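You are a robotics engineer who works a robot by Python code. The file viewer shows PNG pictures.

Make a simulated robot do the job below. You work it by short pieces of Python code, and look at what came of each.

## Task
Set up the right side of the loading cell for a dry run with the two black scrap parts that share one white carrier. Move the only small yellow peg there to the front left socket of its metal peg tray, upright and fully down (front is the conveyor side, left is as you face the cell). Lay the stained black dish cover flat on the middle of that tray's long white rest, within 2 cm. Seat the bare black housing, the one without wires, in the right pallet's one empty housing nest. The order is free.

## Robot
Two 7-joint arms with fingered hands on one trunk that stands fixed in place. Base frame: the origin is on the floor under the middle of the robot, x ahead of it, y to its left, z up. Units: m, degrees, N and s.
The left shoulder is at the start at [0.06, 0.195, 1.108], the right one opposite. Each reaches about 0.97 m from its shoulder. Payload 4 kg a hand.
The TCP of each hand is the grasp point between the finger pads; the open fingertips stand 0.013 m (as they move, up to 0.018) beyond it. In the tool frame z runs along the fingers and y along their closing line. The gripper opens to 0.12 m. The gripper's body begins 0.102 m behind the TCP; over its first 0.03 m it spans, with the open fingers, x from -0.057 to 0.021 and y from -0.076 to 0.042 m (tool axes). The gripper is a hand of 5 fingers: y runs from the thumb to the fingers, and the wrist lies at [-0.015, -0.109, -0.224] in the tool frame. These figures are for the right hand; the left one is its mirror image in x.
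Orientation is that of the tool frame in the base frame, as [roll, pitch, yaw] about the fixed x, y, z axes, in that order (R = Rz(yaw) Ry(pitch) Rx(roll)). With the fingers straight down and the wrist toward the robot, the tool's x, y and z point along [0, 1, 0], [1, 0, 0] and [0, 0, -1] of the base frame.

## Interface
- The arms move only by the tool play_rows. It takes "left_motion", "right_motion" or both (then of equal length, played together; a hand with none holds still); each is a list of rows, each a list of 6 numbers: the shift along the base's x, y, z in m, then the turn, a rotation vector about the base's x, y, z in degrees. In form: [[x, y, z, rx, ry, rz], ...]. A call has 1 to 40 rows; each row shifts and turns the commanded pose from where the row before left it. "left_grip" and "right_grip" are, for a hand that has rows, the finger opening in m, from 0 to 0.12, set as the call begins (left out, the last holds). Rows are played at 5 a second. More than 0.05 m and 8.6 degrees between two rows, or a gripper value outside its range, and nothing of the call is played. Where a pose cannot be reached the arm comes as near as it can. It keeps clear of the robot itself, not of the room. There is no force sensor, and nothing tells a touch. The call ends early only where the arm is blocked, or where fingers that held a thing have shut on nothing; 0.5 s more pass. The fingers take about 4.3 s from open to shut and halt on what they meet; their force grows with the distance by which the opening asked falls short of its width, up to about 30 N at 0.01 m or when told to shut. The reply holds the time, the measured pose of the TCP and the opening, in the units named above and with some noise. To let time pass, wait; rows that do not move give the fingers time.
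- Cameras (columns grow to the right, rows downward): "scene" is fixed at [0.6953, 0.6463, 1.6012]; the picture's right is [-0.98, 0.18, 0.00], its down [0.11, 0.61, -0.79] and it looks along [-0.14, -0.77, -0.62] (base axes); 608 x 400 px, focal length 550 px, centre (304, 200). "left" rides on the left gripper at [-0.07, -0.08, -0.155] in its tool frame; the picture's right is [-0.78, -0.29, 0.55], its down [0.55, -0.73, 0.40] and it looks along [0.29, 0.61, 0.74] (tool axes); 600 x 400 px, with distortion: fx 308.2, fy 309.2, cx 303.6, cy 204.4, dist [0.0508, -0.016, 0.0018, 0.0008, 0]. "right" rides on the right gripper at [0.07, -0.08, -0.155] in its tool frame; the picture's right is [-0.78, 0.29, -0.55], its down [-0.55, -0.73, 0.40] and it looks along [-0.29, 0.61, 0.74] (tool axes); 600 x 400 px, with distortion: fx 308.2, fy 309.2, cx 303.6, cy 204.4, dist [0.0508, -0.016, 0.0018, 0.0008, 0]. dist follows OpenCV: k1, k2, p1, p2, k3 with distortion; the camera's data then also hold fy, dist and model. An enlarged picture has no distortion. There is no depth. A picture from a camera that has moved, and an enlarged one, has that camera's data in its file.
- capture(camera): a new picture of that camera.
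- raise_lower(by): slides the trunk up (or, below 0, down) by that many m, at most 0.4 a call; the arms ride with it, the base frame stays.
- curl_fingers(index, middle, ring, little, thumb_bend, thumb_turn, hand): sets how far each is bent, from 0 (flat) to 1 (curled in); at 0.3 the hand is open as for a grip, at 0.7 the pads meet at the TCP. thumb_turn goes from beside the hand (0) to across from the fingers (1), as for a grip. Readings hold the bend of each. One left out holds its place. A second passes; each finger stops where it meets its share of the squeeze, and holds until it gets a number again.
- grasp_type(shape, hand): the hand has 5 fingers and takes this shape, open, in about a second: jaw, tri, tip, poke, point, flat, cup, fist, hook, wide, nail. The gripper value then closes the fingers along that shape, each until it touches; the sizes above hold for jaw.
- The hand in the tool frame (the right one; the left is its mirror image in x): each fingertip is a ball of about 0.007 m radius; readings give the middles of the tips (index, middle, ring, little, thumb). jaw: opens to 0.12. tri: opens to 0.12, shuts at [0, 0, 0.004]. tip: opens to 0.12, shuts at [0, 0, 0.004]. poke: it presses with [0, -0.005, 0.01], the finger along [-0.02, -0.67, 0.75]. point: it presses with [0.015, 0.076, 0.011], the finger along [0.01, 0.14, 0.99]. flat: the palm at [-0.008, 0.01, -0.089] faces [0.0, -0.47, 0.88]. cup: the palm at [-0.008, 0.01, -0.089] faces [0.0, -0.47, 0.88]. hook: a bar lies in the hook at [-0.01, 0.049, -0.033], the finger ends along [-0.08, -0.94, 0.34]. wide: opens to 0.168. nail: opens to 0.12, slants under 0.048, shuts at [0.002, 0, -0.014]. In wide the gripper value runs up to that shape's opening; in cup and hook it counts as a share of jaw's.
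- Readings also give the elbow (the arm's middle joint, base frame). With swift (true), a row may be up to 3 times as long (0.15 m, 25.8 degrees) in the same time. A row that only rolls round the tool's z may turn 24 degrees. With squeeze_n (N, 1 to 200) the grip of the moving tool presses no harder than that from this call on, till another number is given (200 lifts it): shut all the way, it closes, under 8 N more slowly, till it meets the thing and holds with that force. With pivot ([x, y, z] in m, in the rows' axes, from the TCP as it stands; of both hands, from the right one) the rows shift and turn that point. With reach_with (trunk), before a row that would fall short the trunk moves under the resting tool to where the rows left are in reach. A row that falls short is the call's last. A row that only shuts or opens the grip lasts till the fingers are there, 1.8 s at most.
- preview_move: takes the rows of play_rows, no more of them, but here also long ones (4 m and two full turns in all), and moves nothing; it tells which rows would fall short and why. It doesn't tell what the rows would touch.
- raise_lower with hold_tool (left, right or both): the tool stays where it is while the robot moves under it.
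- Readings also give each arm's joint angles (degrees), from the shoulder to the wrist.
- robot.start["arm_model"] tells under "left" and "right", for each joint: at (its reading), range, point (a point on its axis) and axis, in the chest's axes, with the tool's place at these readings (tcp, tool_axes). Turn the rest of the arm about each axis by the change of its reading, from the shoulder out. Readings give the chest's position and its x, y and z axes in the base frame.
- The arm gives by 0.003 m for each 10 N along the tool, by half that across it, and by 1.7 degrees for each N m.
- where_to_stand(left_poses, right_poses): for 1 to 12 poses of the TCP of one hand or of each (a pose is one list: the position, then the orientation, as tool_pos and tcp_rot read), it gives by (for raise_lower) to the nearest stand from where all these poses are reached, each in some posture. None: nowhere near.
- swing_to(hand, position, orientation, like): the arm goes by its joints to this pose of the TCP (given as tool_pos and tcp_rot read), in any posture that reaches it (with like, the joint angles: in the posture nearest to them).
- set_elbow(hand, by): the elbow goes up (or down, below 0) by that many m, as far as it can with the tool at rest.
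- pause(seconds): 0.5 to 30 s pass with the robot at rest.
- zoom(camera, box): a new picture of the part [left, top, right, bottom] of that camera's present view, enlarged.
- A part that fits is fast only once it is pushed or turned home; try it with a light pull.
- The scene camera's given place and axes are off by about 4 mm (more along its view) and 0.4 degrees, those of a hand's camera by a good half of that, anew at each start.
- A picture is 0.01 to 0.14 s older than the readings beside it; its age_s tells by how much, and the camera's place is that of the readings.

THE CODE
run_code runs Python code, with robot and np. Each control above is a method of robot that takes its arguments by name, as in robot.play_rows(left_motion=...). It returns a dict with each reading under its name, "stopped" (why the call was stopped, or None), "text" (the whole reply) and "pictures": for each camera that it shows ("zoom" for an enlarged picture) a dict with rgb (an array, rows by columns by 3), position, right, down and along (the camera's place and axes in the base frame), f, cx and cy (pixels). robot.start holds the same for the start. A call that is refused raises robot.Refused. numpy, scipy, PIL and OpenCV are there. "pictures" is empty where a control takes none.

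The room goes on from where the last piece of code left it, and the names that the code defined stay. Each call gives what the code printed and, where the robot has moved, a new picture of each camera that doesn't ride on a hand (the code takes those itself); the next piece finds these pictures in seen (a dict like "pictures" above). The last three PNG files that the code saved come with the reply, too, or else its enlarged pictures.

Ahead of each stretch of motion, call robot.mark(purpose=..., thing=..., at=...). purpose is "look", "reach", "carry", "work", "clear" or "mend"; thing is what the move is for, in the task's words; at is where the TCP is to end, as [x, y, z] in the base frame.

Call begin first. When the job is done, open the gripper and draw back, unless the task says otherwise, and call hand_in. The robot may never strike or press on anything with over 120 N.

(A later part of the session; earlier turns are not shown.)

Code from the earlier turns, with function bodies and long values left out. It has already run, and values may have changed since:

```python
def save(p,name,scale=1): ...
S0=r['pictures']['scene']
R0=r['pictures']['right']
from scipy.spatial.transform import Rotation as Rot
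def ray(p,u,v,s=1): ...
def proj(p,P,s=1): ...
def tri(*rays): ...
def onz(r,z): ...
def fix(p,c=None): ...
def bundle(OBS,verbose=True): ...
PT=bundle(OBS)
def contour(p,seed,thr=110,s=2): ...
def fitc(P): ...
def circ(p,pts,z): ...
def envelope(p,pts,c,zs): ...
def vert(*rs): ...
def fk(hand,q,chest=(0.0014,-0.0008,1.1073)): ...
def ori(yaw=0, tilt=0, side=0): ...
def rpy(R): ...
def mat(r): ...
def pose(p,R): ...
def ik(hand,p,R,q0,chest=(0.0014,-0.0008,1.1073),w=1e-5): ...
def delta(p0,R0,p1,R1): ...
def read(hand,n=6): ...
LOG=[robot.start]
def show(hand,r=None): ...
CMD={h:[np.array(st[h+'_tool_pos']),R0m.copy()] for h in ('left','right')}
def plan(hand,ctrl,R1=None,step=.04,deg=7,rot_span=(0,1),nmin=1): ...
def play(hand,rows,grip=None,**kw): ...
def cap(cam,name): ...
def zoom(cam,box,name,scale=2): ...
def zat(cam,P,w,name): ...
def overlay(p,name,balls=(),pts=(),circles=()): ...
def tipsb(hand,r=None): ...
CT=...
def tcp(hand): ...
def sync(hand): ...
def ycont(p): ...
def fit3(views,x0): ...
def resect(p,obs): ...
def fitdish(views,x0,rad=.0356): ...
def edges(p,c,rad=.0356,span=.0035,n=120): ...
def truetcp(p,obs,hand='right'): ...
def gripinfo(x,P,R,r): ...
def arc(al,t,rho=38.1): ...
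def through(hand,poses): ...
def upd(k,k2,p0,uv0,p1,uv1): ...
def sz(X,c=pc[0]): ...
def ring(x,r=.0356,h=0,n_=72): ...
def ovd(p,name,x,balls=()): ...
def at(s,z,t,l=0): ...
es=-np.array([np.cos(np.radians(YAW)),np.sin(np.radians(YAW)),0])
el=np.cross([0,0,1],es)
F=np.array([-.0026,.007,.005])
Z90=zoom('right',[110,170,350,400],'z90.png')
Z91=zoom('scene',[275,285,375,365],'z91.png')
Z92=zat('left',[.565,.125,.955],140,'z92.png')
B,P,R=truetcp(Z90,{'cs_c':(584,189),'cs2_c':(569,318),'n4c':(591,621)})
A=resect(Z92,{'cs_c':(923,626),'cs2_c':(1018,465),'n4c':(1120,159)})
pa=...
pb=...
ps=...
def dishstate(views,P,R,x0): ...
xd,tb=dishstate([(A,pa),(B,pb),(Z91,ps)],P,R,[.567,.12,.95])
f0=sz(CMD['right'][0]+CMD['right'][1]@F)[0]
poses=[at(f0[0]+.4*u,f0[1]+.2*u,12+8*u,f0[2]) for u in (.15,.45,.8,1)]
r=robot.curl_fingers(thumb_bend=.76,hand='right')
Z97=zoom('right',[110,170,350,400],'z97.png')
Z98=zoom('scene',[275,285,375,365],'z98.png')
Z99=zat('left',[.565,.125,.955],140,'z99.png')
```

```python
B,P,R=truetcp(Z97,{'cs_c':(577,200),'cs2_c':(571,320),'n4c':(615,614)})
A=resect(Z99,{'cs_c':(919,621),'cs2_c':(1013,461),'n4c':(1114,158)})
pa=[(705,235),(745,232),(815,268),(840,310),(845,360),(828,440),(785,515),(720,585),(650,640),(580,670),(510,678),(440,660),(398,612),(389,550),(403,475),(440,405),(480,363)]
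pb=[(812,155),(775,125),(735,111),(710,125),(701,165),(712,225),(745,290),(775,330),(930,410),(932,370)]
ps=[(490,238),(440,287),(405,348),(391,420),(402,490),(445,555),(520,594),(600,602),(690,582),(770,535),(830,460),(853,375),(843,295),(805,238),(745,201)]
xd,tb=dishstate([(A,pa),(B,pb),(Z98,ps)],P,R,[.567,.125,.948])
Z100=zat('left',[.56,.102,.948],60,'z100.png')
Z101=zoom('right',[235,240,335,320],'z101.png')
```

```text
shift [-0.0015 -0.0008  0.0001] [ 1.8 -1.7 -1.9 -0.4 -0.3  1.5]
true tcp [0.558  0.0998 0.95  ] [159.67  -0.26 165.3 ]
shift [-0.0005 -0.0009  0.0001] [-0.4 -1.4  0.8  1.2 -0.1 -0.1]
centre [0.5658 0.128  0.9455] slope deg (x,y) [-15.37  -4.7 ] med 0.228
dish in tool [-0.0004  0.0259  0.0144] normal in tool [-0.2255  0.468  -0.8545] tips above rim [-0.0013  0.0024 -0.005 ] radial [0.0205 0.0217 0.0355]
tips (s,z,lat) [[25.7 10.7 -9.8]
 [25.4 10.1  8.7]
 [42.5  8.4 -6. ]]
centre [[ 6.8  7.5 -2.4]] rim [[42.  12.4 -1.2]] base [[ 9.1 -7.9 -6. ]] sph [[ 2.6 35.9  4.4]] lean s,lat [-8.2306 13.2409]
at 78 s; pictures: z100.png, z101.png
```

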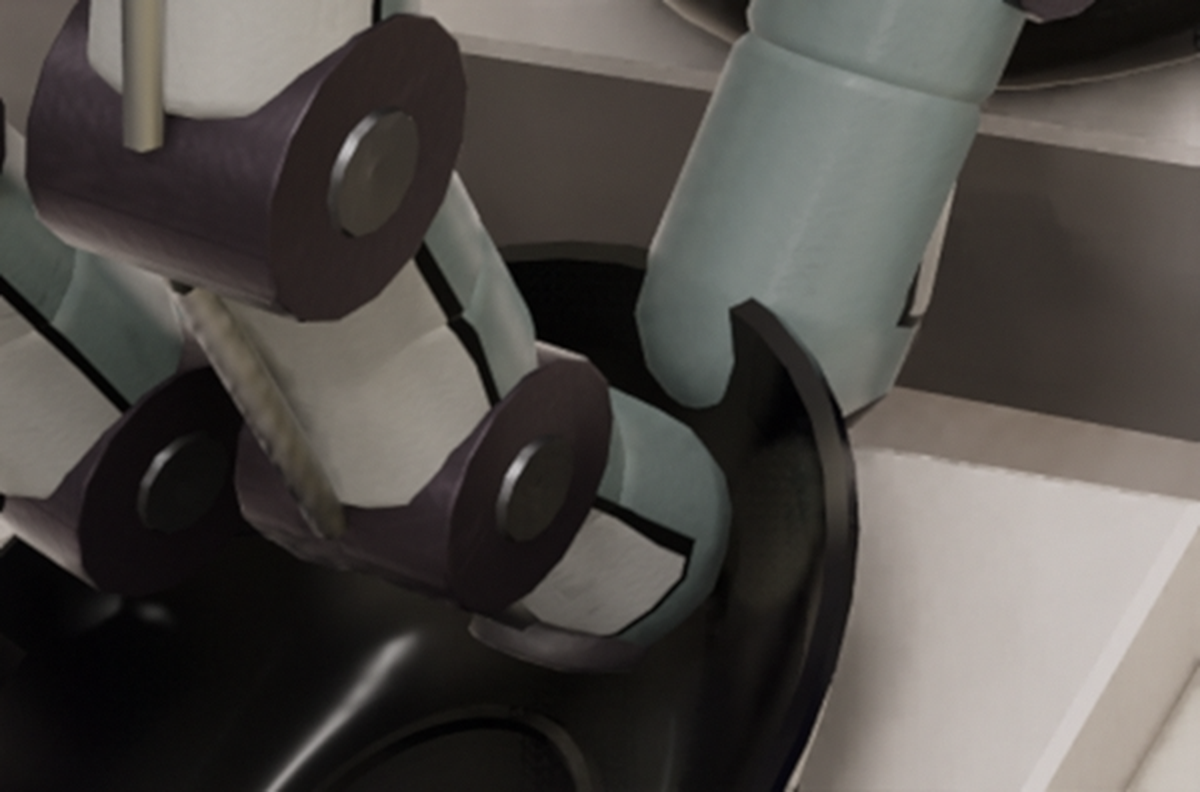

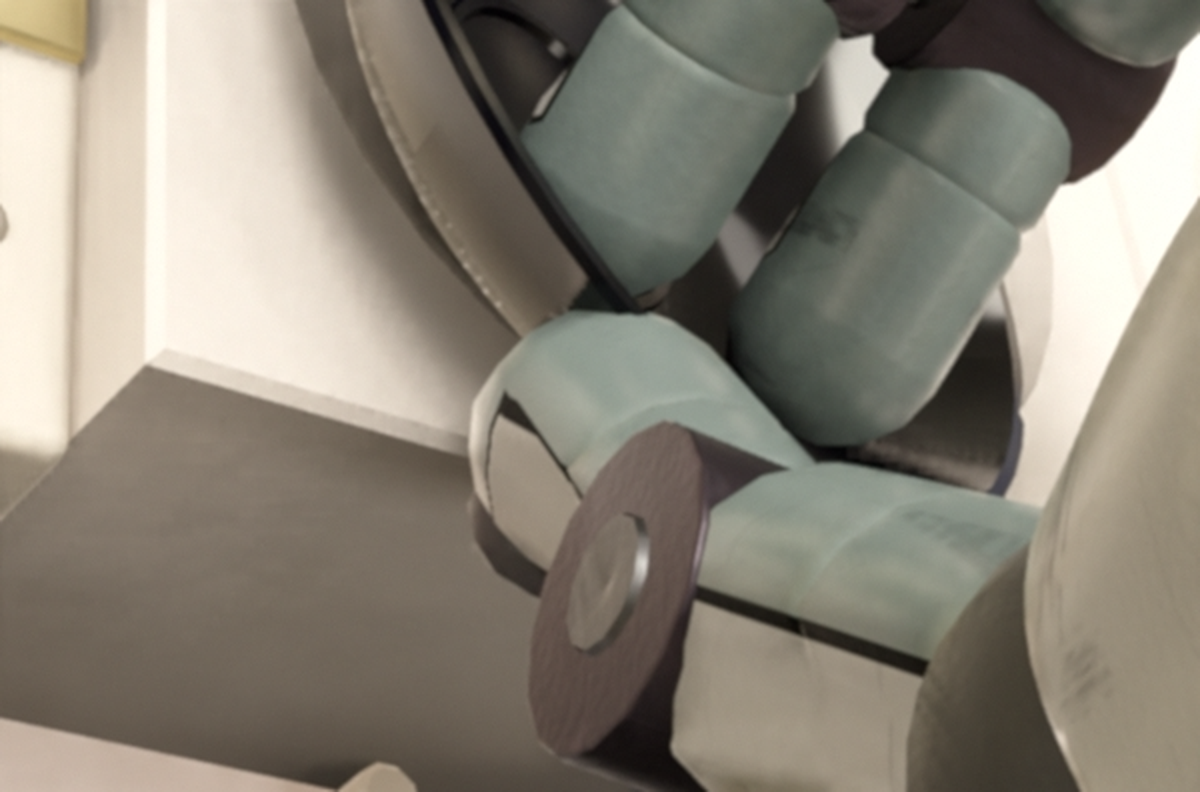

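```python
CMD['right'][0]=.5*(P+CMD['right'][0]);g=CMD['right'][0].copy()
robot.mark(purpose='carry',thing='stained black dish cover',at=[.835,-.225,.97])
rows=plan('right',[g+[0,0,.032]],ori(75,42),nmin=9)
print(robot.preview_move(right_motion=rows.tolist())['text'])
play('right',rows);show('right')
Z102=zoom('right',[150,170,390,400],'z102.png')
Z103=zoom('scene',[275,275,375,355],'z103.png')
Z104=zat('left',[.565,.12,.97],140,'z104.png')
```

```text
every row is in reach
right fingertips at the last pose, as now bent (base frame): [[0.555, 0.11, 0.984], [0.573, 0.106, 0.983], [0.569, 0.042, 1.023], [0.58, 0.034, 1.028], [0.555, 0.094, 0.975]]
rows 9 stopped None cmd [0.5579 0.0996 0.9817] at [0.5588, 0.0995, 0.9809] [137.9, -0.1, 165.2] 0.0011
right [0.5588 0.0995 0.9809] [137.9, -0.1, 165.2] w 0.0011 t 80.1
[[ 0.0071  0.0093  0.0048  0.5545  0.1111  0.9836]
 [-0.0117  0.0097  0.0061  0.573   0.1074  0.9829]
 [-0.0239 -0.0112 -0.0662  0.5685  0.0424  1.0225]
 [-0.0365 -0.0111 -0.0736  0.5795  0.0345  1.028 ]
 [ 0.002  -0.0047  0.0008  0.5561  0.0972  0.9772]]
[0.68, 0.66, 0.95, 0.96, 0.74, 1.0] [45.1, 68.5, 72.0, 122.0, -58.5, 4.6, -28.1] [0.3201, -0.4309, 1.149] [0.0008, 0.0003, 1.1065]
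at 80 s; pictures: scene, z102.png, z103.png, z104.png
```

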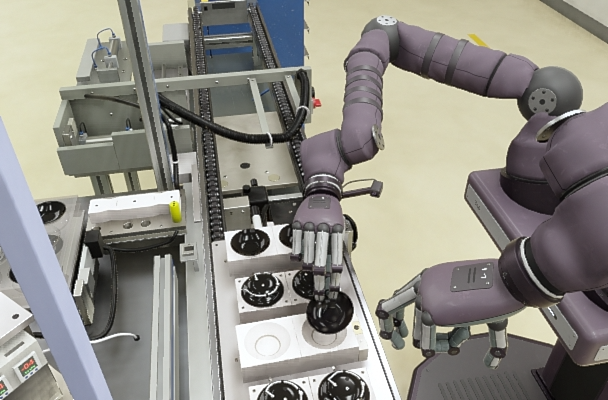

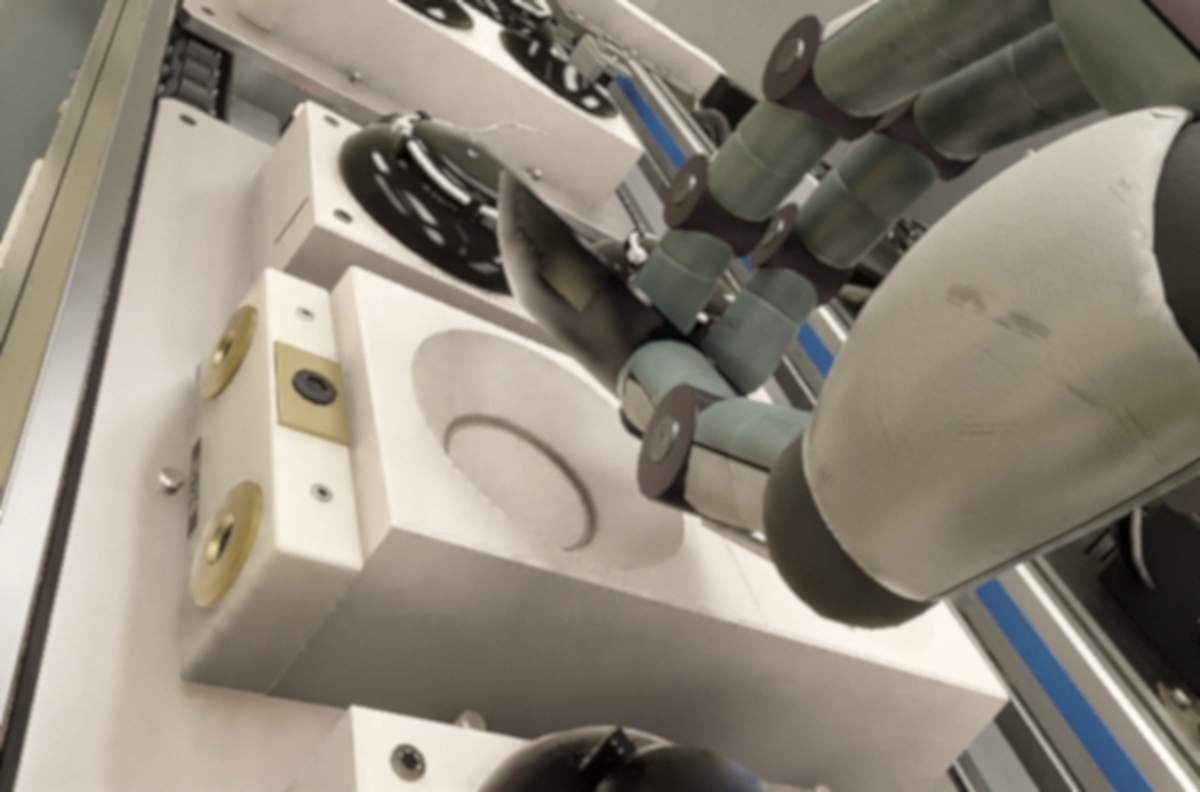

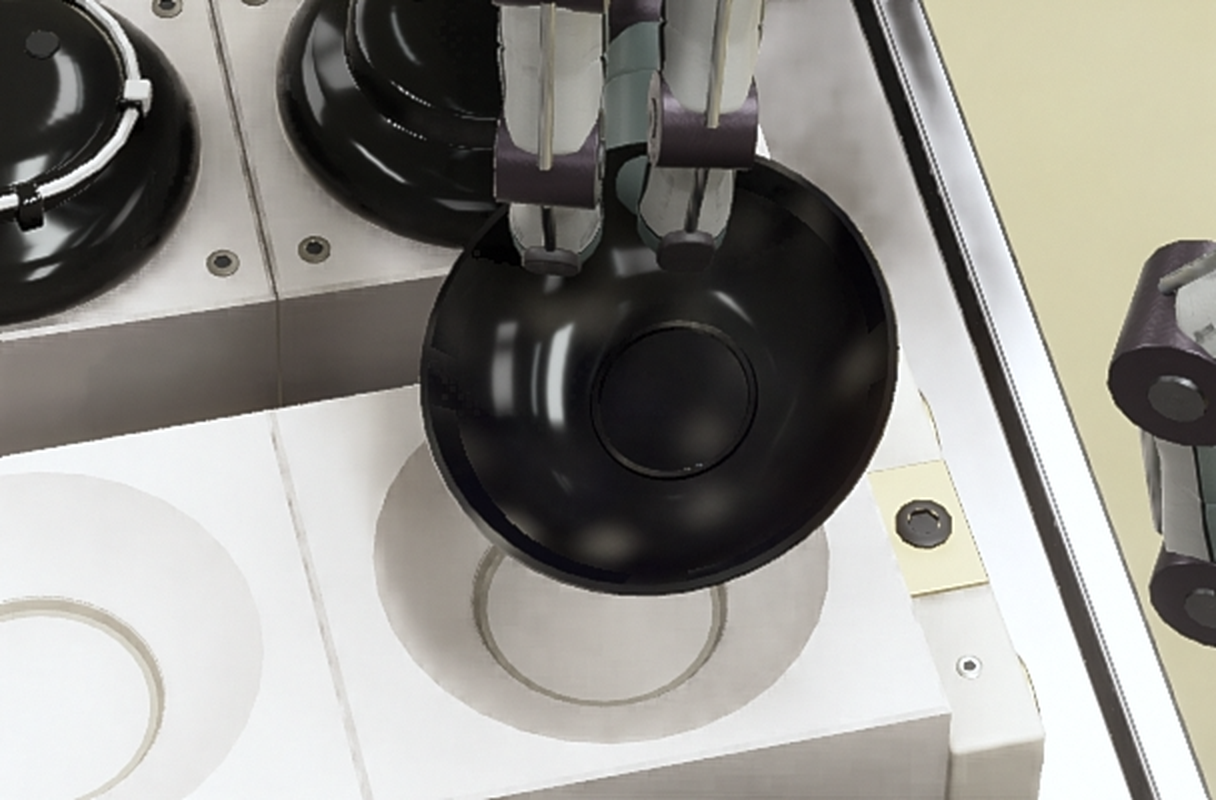

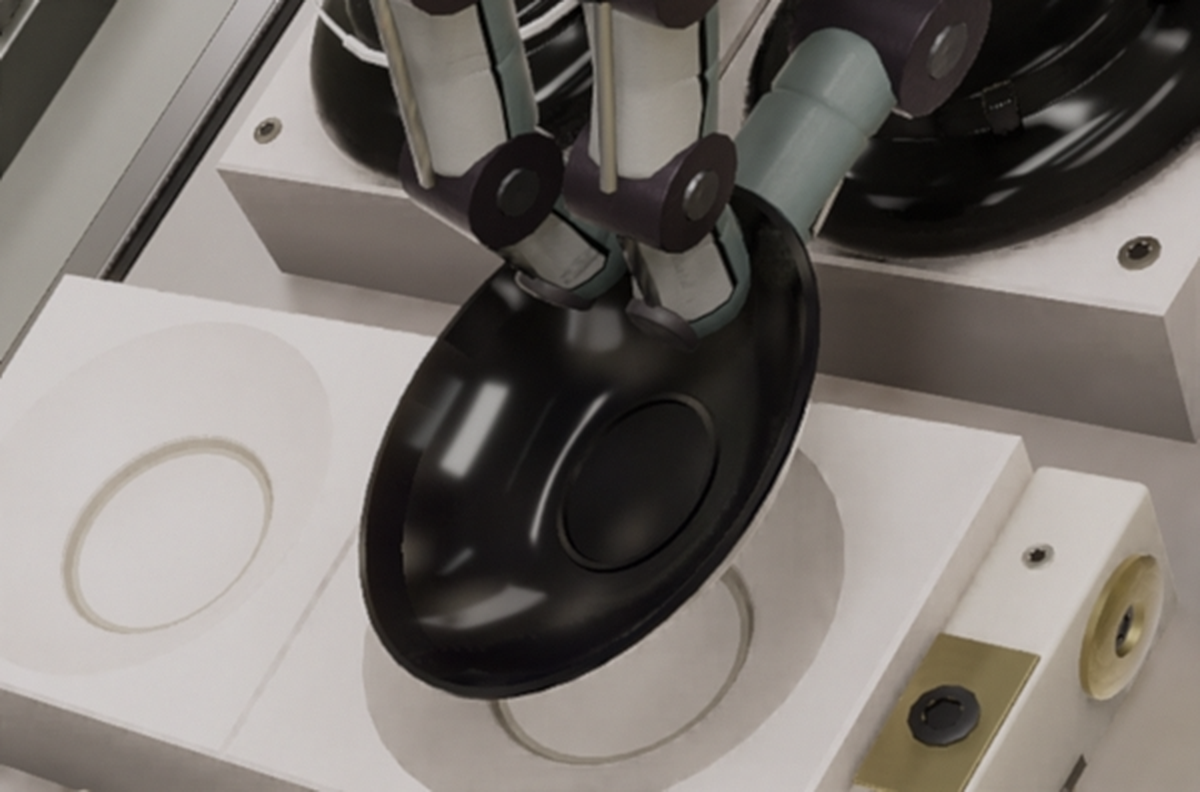

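```python
B,P,R=truetcp(Z102,{'cs_c':(314,386),'cs2_c':(322,492),'n4c':(408,762)})
A=resect(Z104,{'cs_c':(943,715),'cs2_c':(1037,555),'n4c':(1139,251)})
pa=[(740,186),(785,215),(812,265),(820,330),(805,410),(770,490),(715,570),(650,635),(580,680),(510,699),(440,688),(385,640),(360,540),(375,455),(415,370),(460,310),(500,268)]
ps=[(495,211),(455,262),(428,330),(422,400),(445,480),(500,548),(570,585),(650,596),(740,578),(820,523),(875,445),(898,350),(882,265),(835,198),(765,157),(630,145)]
xd,tb=dishstate([(A,pa),(Z103,ps)],P,R,[.562,.125,.97])
print('ring',tri(ray(fix(A),638,482,2),ray(fix(Z103),674,400,2)),ring(xd,0,-.0137)[0])
n=np.array([-xd[3],-xd[4],1]);n/=np.linalg.norm(n);DC=R.T@(xd[:3]-P);DN=R.T@n
ovd(B,'b.png',xd,tb)
# hose: match scene points to the curve in the first right-hand picture
hs=[(322,195),(380,232),(440,260),(500,275),(545,276),(580,268),(600,240),(608,200),(603,148)]
hr=np.array([(760,440),(700,462),(668,495),(648,540),(638,590),(630,635),(640,690),(680,745),(715,775),(738,798)],float)
hr=np.stack([np.interp(np.linspace(0,9,200),range(10),hr[:,i]) for i in (0,1)],1)
HOSE=[]
for uv in hs:
    c=[tri(ray(fix(S0),*uv,2),ray(fix(R0),*w,2)) for w in hr];X,e=min(c,key=lambda a:a[1][0]);print(uv,X,e);HOSE.append(X)
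S1=cap('scene','s1.png')
```

```text
shift [-0.     -0.0012  0.0006] [ 1.3 -2.1 -1.4 -0.4  0.5  1.8]
true tcp [0.5576 0.1007 0.9812] [137.91  -0.18 165.23]
shift [ 0.0005 -0.0001  0.0001] [-0.3 -1.2  1.   1.  -0.9  0.1]
centre [0.5615 0.1307 0.9765] slope deg (x,y) [-15.63 -13.82] med 0.252
dish in tool [0.0038 0.019  0.0237] normal in tool [-0.1871  0.8414 -0.507 ] tips above rim [ 0.0008  0.004  -0.008 ] radial [0.0214 0.0249 0.032 ]
tips (s,z,lat) [[ 25.2  45.9 -10.4]
 [ 23.9  45.2   8.4]
 [ 38.2  39.5  -5.3]]
centre [[ 5.3 38.5 -7.3]] rim [[39.5 48.4 -5.2]] base [[  9.9  23.4 -10.3]] sph [[-3.1 66.2 -1.7]] lean s,lat [-16.5734  10.8881]
ring (array([0.5579, 0.1274, 0.9633]), array([0.0002, 0.0002])) [0.558  0.1276 0.9636]
(322, 195) [ 0.7789 -0.4157  1.0254] [0.0428 0.0428]
(380, 232) [ 0.7394 -0.3866  1.0226] [0.011 0.011]
(440, 260) [ 0.6863 -0.3399  1.0215] [0.0004 0.0004]
(500, 275) [ 0.6278 -0.3147  1.0115] [0.0001 0.0001]
(545, 276) [ 0.5812 -0.3196  1.0018] [0.0002 0.0002]
(580, 268) [ 0.5442 -0.3223  1.0058] [0.0001 0.0001]
(600, 240) [ 0.5284 -0.291   1.0549] [0. 0.]
(608, 200) [ 0.5281 -0.2488  1.1209] [0. 0.]
(603, 148) [ 0.5369 -0.2248  1.1848] [0.0001 0.0001]
at 80 s; pictures: b.png, s1.png
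```

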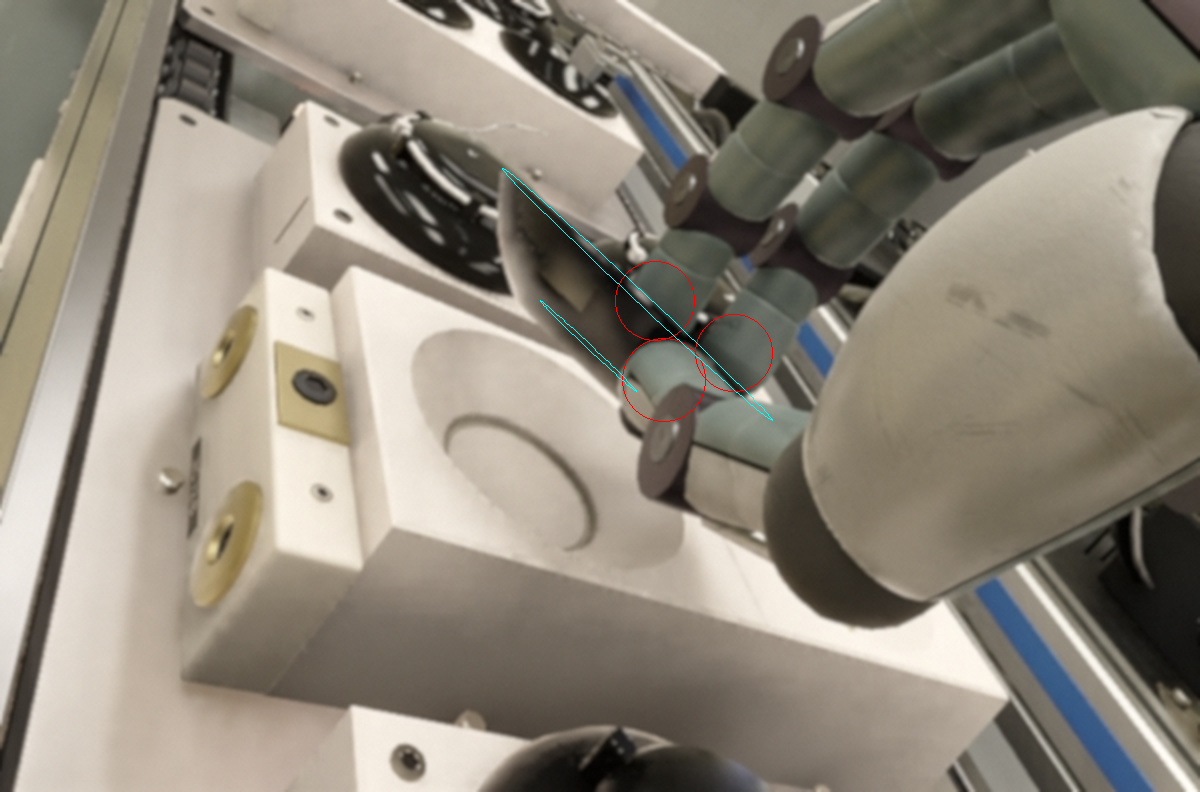

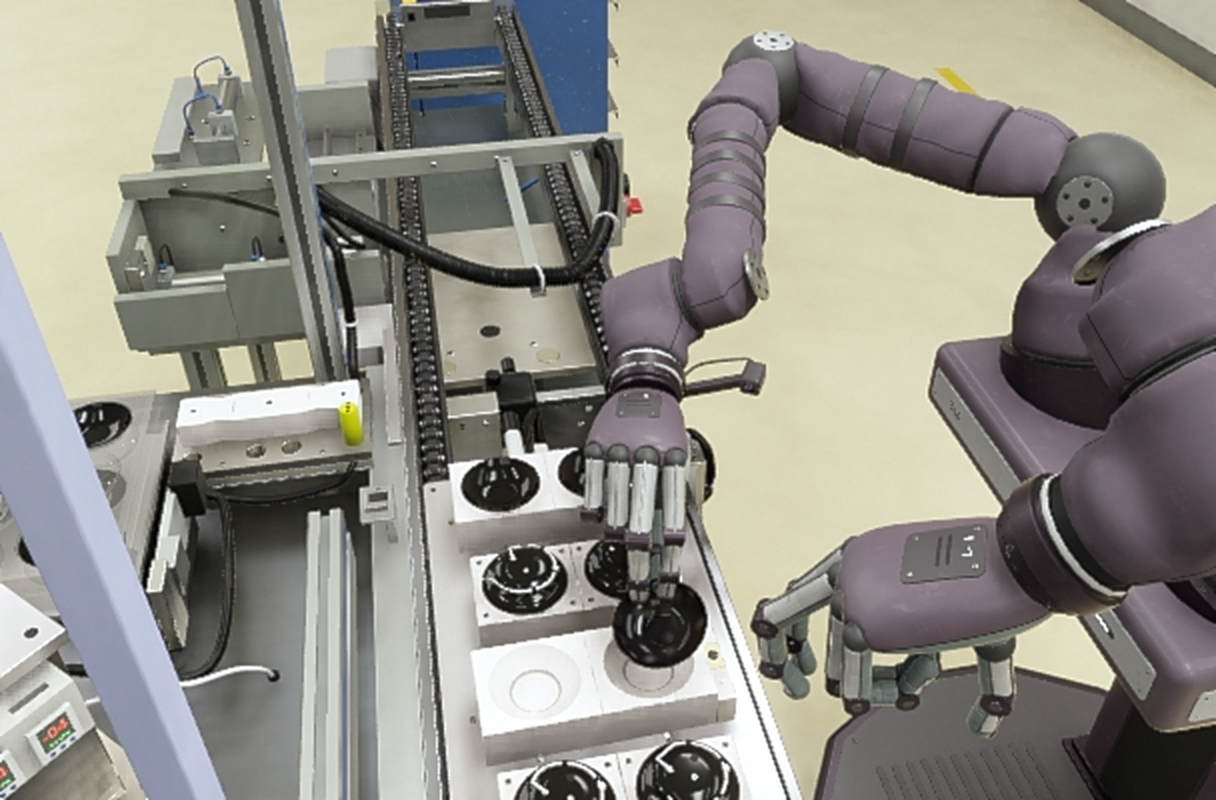

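```python
CMD['right'][0]=P.copy()
def place_ori(yaw,t):
    Ra=ori(0,t);n=Ra@DN;roll=np.arctan2(n[1],n[2])
    return Rot.from_euler('z',yaw,degrees=True).as_matrix()@Rot.from_euler('x',roll).as_matrix()@Ra
RP=place_ori(-10,45);nP=RP@DN;print('dish normal',nP,np.degrees(np.arccos(nP[2])))
REST=np.array([.8643,-.2282,.948])
cP=REST+[0,0,.0185]+np.array([nP[0],nP[1],0])*.016
TP=cP-RP@DC;print('tcp place',TP,'wrist',TP+RP@[-.015,-.109,-.224],'cam',TP+RP@CT['right'][0],'thumb',TP+RP@[.002,-.0047,.0008])
g=CMD['right'][0].copy();HV=TP+[0,0,.04]
rows=plan('right',[g+[.015,-.015,.06],HV+[-.03,.025,.05],HV],RP,step=.028,deg=6.5,rot_span=(.03,.95))
print(len(rows),robot.preview_move(right_motion=np.r_[rows,[[0,0,-.04,0,0,0]]].tolist())['text'])
HS=np.array([[.78,-.42,1.02],[.739,-.387,1.022],[.686,-.34,1.021],[.628,-.315,1.012],[.581,-.315,1.007],[.544,-.322,1.006]]+[onz(ray(fix(S0),*uv,2),1.02) for uv in hs[6:]])
q=LOG[-1]['right_joint angles'];p_,R_=[x.copy() for x in CMD['right']]
for i,x in enumerate(np.r_[rows,[[0,0,-.04,0,0,0]]]):
    p_=p_+x[:3];R_=Rot.from_rotvec(x[3:],degrees=True).as_matrix()@R_;q,e=ik('right',p_,R_,q);pts=fk('right',q)[2]
    seg=np.r_[np.linspace(pts[3],pts[5],20),np.linspace(pts[5],p_,10)]
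    if i%3==0 or i>=len(rows)-1:print(p_,np.round(q),'elbow',pts[3],'hose dist',np.linalg.norm(seg[:,None]-HS[None],axis=2).min().round(3))
```

```text
dish normal [ 0.2328 -0.0411  0.9717] 13.67423428907629
tcp place [ 0.8378 -0.2267  0.9705] wrist [ 0.606  -0.1849  1.0531] cam [ 0.6878 -0.1201  1.009 ] thumb [ 0.8353 -0.225   0.9663]
23 every row is in reach
right fingertips at the last pose, as now bent (base frame): [[0.85, -0.223, 0.972], [0.849, -0.242, 0.975], [0.783, -0.235, 1.013], [0.776, -0.246, 1.021], [0.837, -0.227, 0.966]]
[0.5595 0.0987 0.9876] [ 45.  68.  72. 122. -58.   5. -28.] elbow [ 0.3207 -0.432   1.1504] hose dist 0.155
[0.5787 0.0767 1.0154] [ 42.  55.  68. 123. -51.  -5. -25.] elbow [ 0.3032 -0.4245  1.2264] hose dist 0.19
[0.6173 0.0306 1.0369] [ 37.  40.  59. 124. -36. -17. -27.] elbow [ 0.2733 -0.3967  1.3069] hose dist 0.209
[ 0.6662 -0.0287  1.0482] [ 28.  32.  47. 121. -18. -25. -34.] elbow [ 0.2559 -0.3625  1.3514] hose dist 0.205
[ 0.7184 -0.0924  1.0523] [ 18.  30.  35. 114.   2. -31. -46.] elbow [ 0.2604 -0.3348  1.3648] hose dist 0.193
[ 0.7684 -0.1519  1.0493] [ 11.  34.  26. 105.  18. -38. -57.] elbow [ 0.2829 -0.3148  1.3562] hose dist 0.17
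[ 0.8098 -0.1987  1.0363] [  8.  40.  22.  94.  28. -45. -64.] elbow [ 0.3138 -0.2991  1.3326] hose dist 0.156
[ 0.8343 -0.2237  1.0156] [  8.  45.  20.  88.  29. -47. -65.] elbow [ 0.3353 -0.2936  1.3085] hose dist 0.143
[ 0.8378 -0.2267  1.0105] [  8.  46.  20.  87.  28. -47. -65.] elbow [ 0.3382 -0.2941  1.3042] hose dist 0.139
[ 0.8378 -0.2267  0.9705] [  9.  50.  20.  87.  24. -49. -62.] elbow [ 0.3526 -0.2944  1.2819] hose dist 0.127
at 80 s; pictures: scene
```

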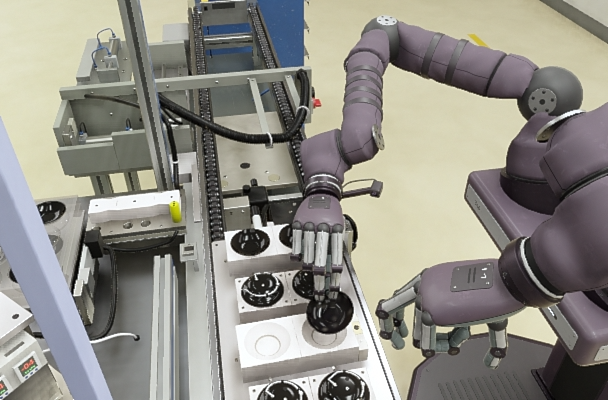

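```python
robot.mark(purpose='carry',thing='stained black dish cover',at=list(map(float,TP)))
play('right',rows);show('right')
Z105=zoom('right',[150,170,390,400],'z105.png')
Z106=zoom('scene',[80,160,200,240],'z106.png')
L2=cap('left','l2.png')
```

```text
rows 23 stopped None cmd [ 0.8378 -0.2267  1.0105] at [0.8402, -0.2287, 1.011] [135.1, 11.0, 80.3] 0.0011
right [ 0.8402 -0.2287  1.011 ] [135.1, 11.0, 80.3] w 0.0011 t 85.1
[[ 0.0071  0.0093  0.0048  0.8513 -0.2229  1.0128]
 [-0.0117  0.0097  0.0061  0.8494 -0.2414  1.0157]
 [-0.0239 -0.0112 -0.0662  0.7836 -0.2353  1.0538]
 [-0.0365 -0.0111 -0.0736  0.7766 -0.2456  1.0614]
 [ 0.002  -0.0047  0.0008  0.8377 -0.227   1.0068]]
[0.68, 0.66, 0.95, 0.96, 0.74, 1.0] [4.4, 45.4, 14.7, 86.9, 28.5, -45.0, -61.6] [0.3336, -0.279, 1.3107] [0.0012, 0.0005, 1.1065]
at 85 s; pictures: scene, z105.png, z106.png, l2.png
```

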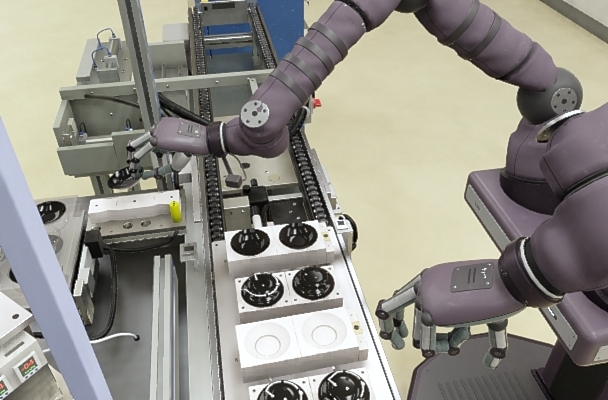

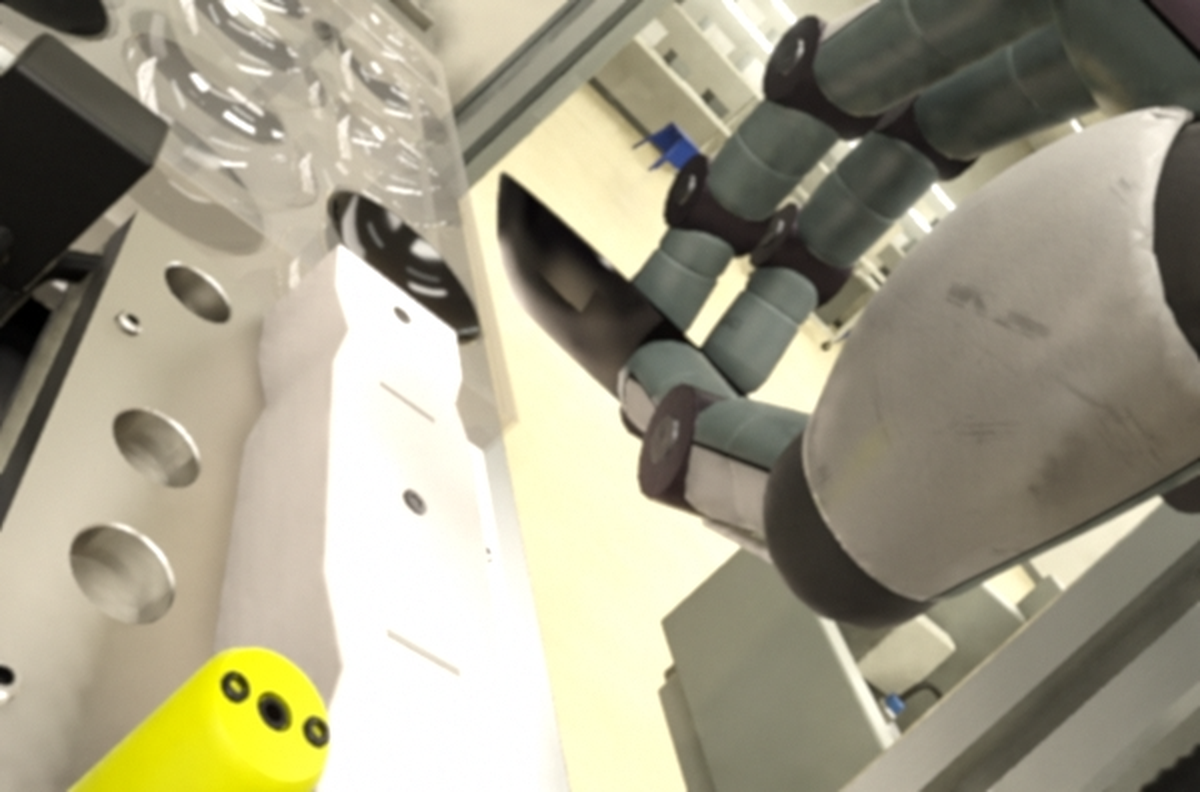

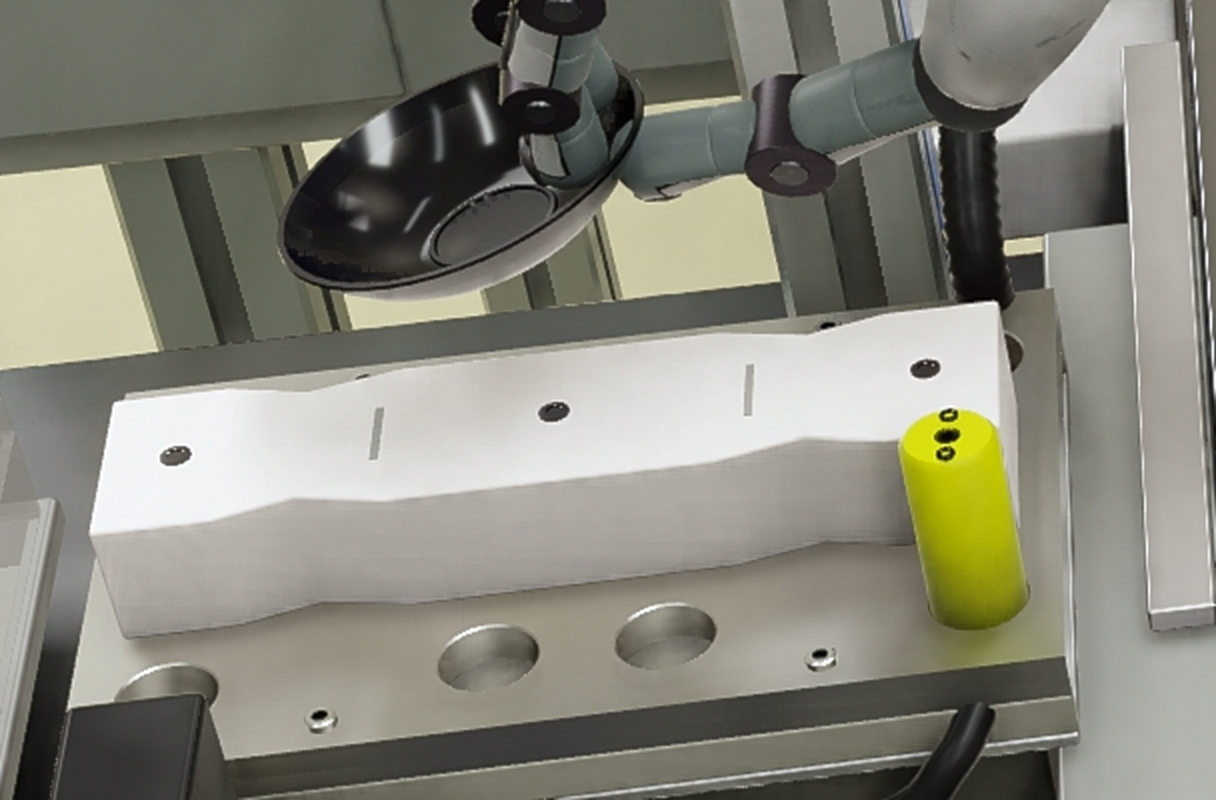

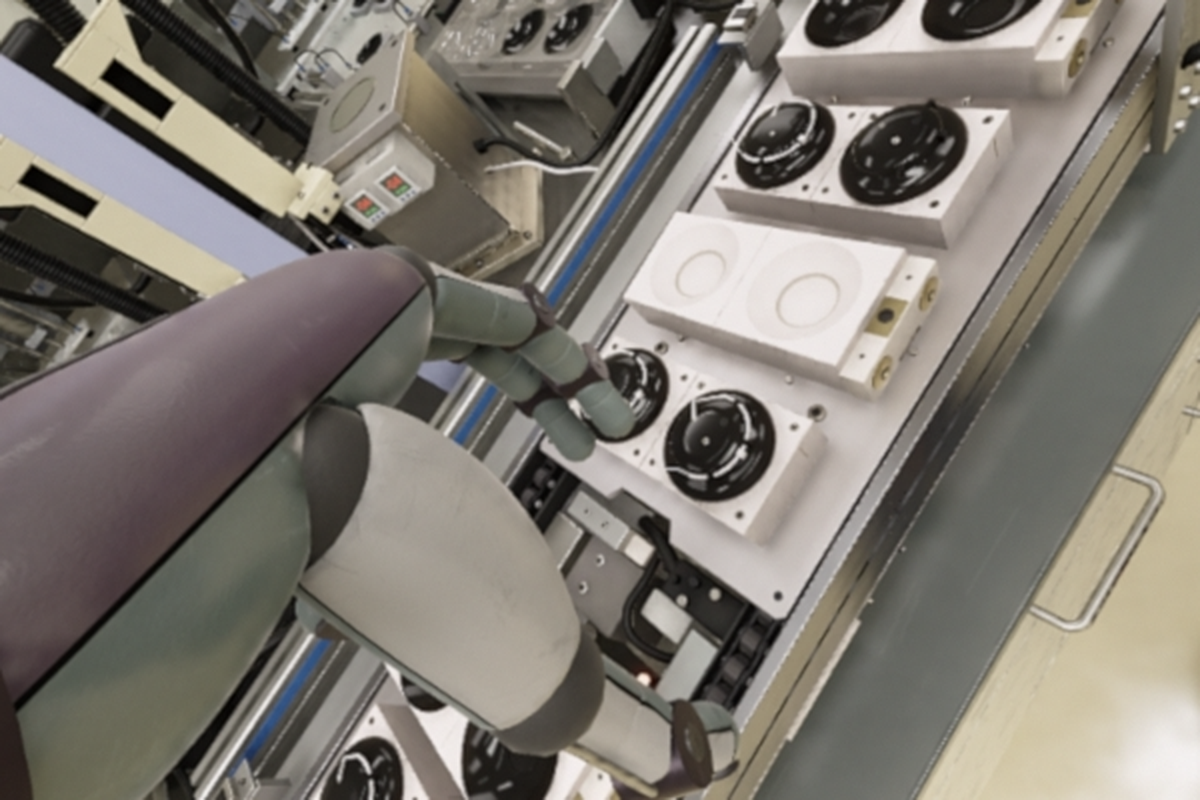

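```python
PT['peg2']=np.array([.788,-.1898,.9614])
B,P,R=truetcp(Z105,{'restmid':(415,502),'restback':(402,314),'screwB':(133,321),'sock2':(122,572),'peg2':(274,711)})
print('dish centre',P+R@DC,'normal',R@DN,'want',cP)
CMD['right'][0]=P.copy()
play('right',plan('right',[TP+[0,0,.015],TP+[0,0,.0005]],step=.008));show('right')
Z107=zoom('right',[150,170,390,400],'z107.png')
Z108=zoom('scene',[80,160,200,240],'z108.png')
```

```text
shift [-0.0017  0.0001 -0.0016] [-0.7 -0.6 -0.1  0.3 -1.4 -0.7  1.9 -1.4 -0.4  2.2]
true tcp [ 0.8386 -0.2282  1.0105] [134.95  11.13  80.11]
dish centre [ 0.8689 -0.2303  1.0066] normal [ 0.2322 -0.04    0.9718] want [ 0.868  -0.2289  0.9665]
rows 7 stopped None cmd [ 0.8378 -0.2267  0.971 ] at [0.8369, -0.2273, 0.9727] [135.1, 11.0, 80.2] 0.0011
right [ 0.8369 -0.2273  0.9727] [135.1, 11.0, 80.2] w 0.0011 t 86.8
[[ 0.0071  0.0093  0.0048  0.848  -0.2215  0.9745]
 [-0.0117  0.0097  0.0061  0.846  -0.24    0.9774]
 [-0.0239 -0.0112 -0.0662  0.7803 -0.2338  1.0155]
 [-0.0365 -0.0111 -0.0736  0.7733 -0.2441  1.0231]
 [ 0.002  -0.0047  0.0008  0.8344 -0.2256  0.9685]]
[0.68, 0.66, 0.95, 0.96, 0.74, 1.0] [6.3, 49.3, 15.9, 87.6, 24.2, -48.7, -58.8] [0.3479, -0.2833, 1.2897] [0.0011, 0.0005, 1.1064]
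at 87 s; pictures: scene, z107.png, z108.png
```

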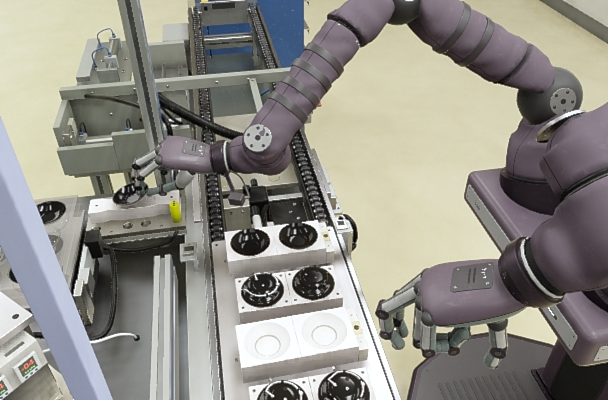

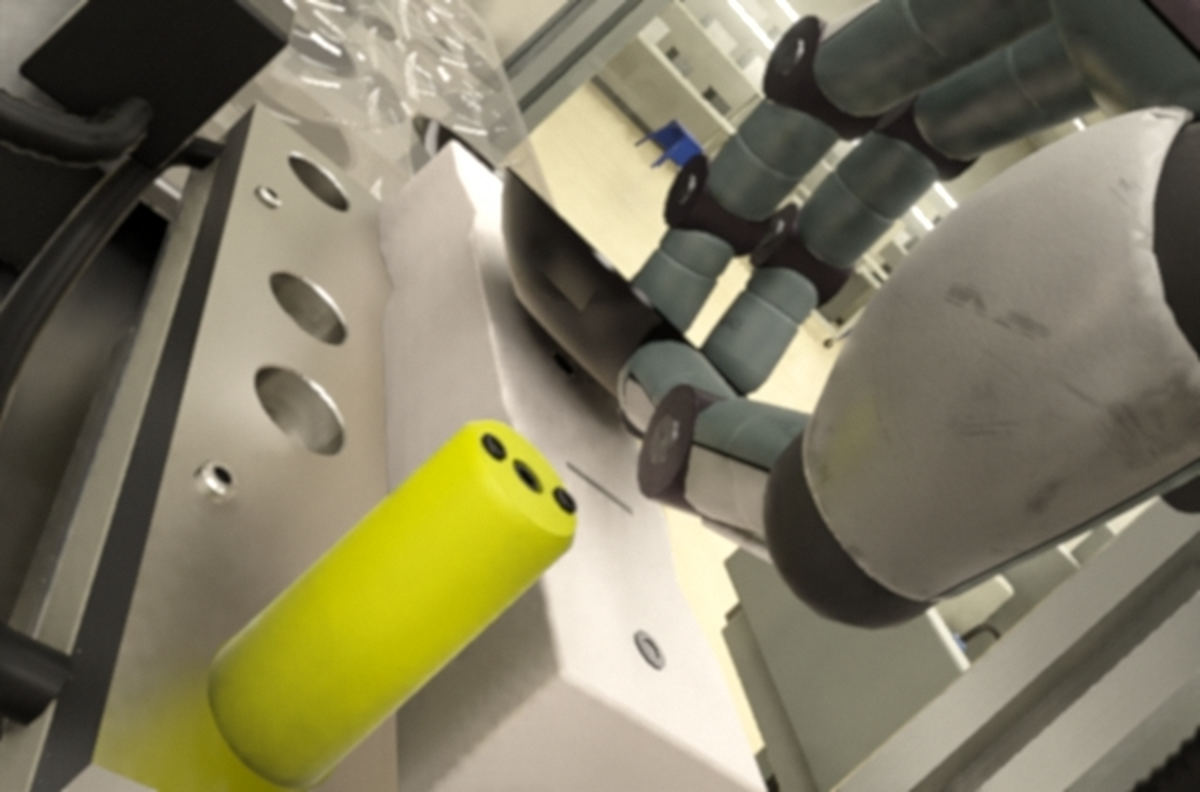

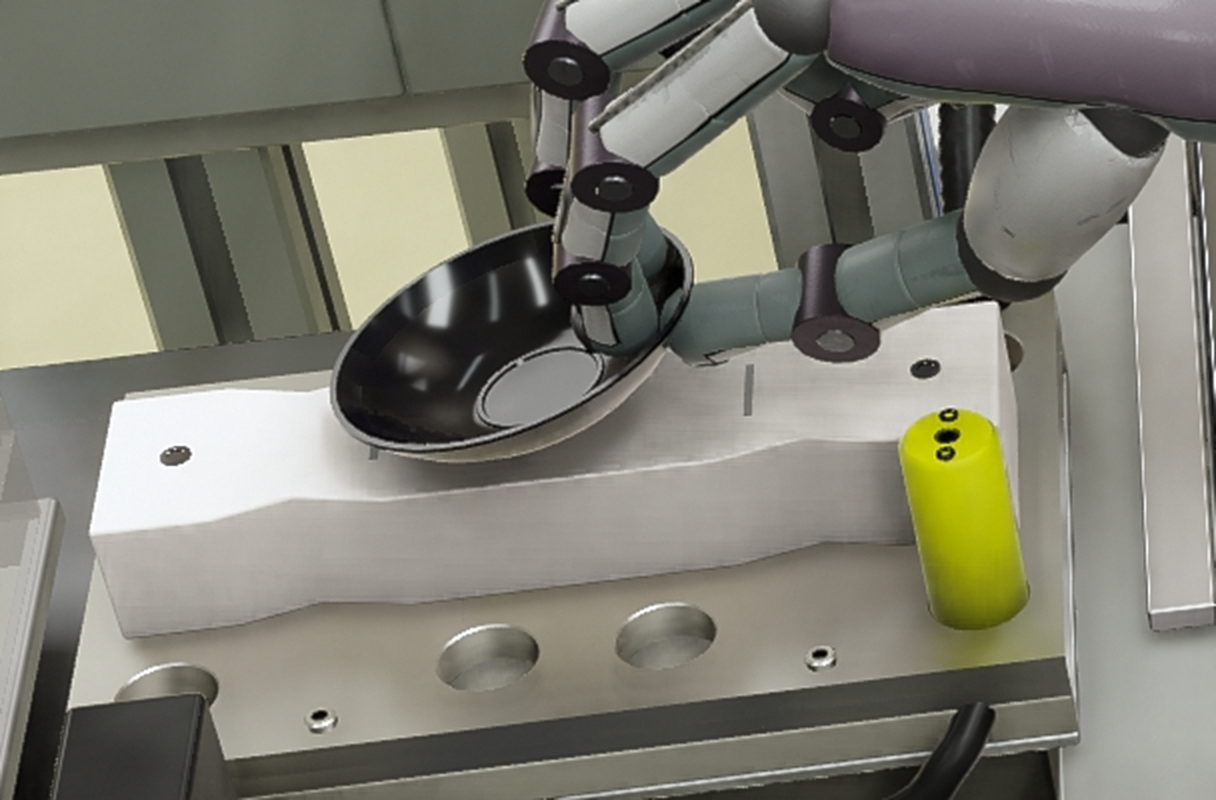

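```python
B,P,R=truetcp(Z107,{'restfront':(649,649),'screwB':(271,194),'screwF':(221,478),'sock2':(299,409),'peg2':(528,476)})
print('dish centre',P+R@DC)
robot.mark(purpose='clear',thing='stained black dish cover',at=[.70,-.20,1.10])
r=robot.curl_fingers(thumb_bend=.655,hand='right');LOG.append(r);print(r['stopped']);show('right')
Z109=zoom('right',[150,170,390,400],'z109.png')
Z110=zoom('scene',[80,160,200,240],'z110.png')
```

```text
shift [-0.0013  0.0001  0.0001] [ 2.1 -0.2 -1.  -0.4 -1.5 -1.1  2.1 -1.5 -1.3  2.4]
true tcp [ 0.837  -0.2274  0.9715] [134.92  11.05  80.1 ]
dish centre [ 0.8673 -0.2295  0.9676]
None
right [ 0.8389 -0.2267  0.9735] [135.0, 11.1, 80.1] w 0.0145 t 87.7
[[ 0.0071  0.0093  0.0048  0.85   -0.2209  0.9753]
 [-0.0117  0.0097  0.0061  0.848  -0.2394  0.9783]
 [-0.0239 -0.0112 -0.0662  0.7822 -0.233   1.0163]
 [-0.0365 -0.0111 -0.0736  0.7752 -0.2433  1.0239]
 [ 0.0002 -0.0188  0.002   0.8267 -0.2273  0.959 ]]
[0.68, 0.66, 0.95, 0.96, 0.62, 1.0] [6.2, 49.3, 15.9, 87.5, 24.2, -48.6, -58.8] [0.3503, -0.2874, 1.2885] [0.001, 0.0006, 1.1065]
at 88 s; pictures: scene, z109.png, z110.png
```

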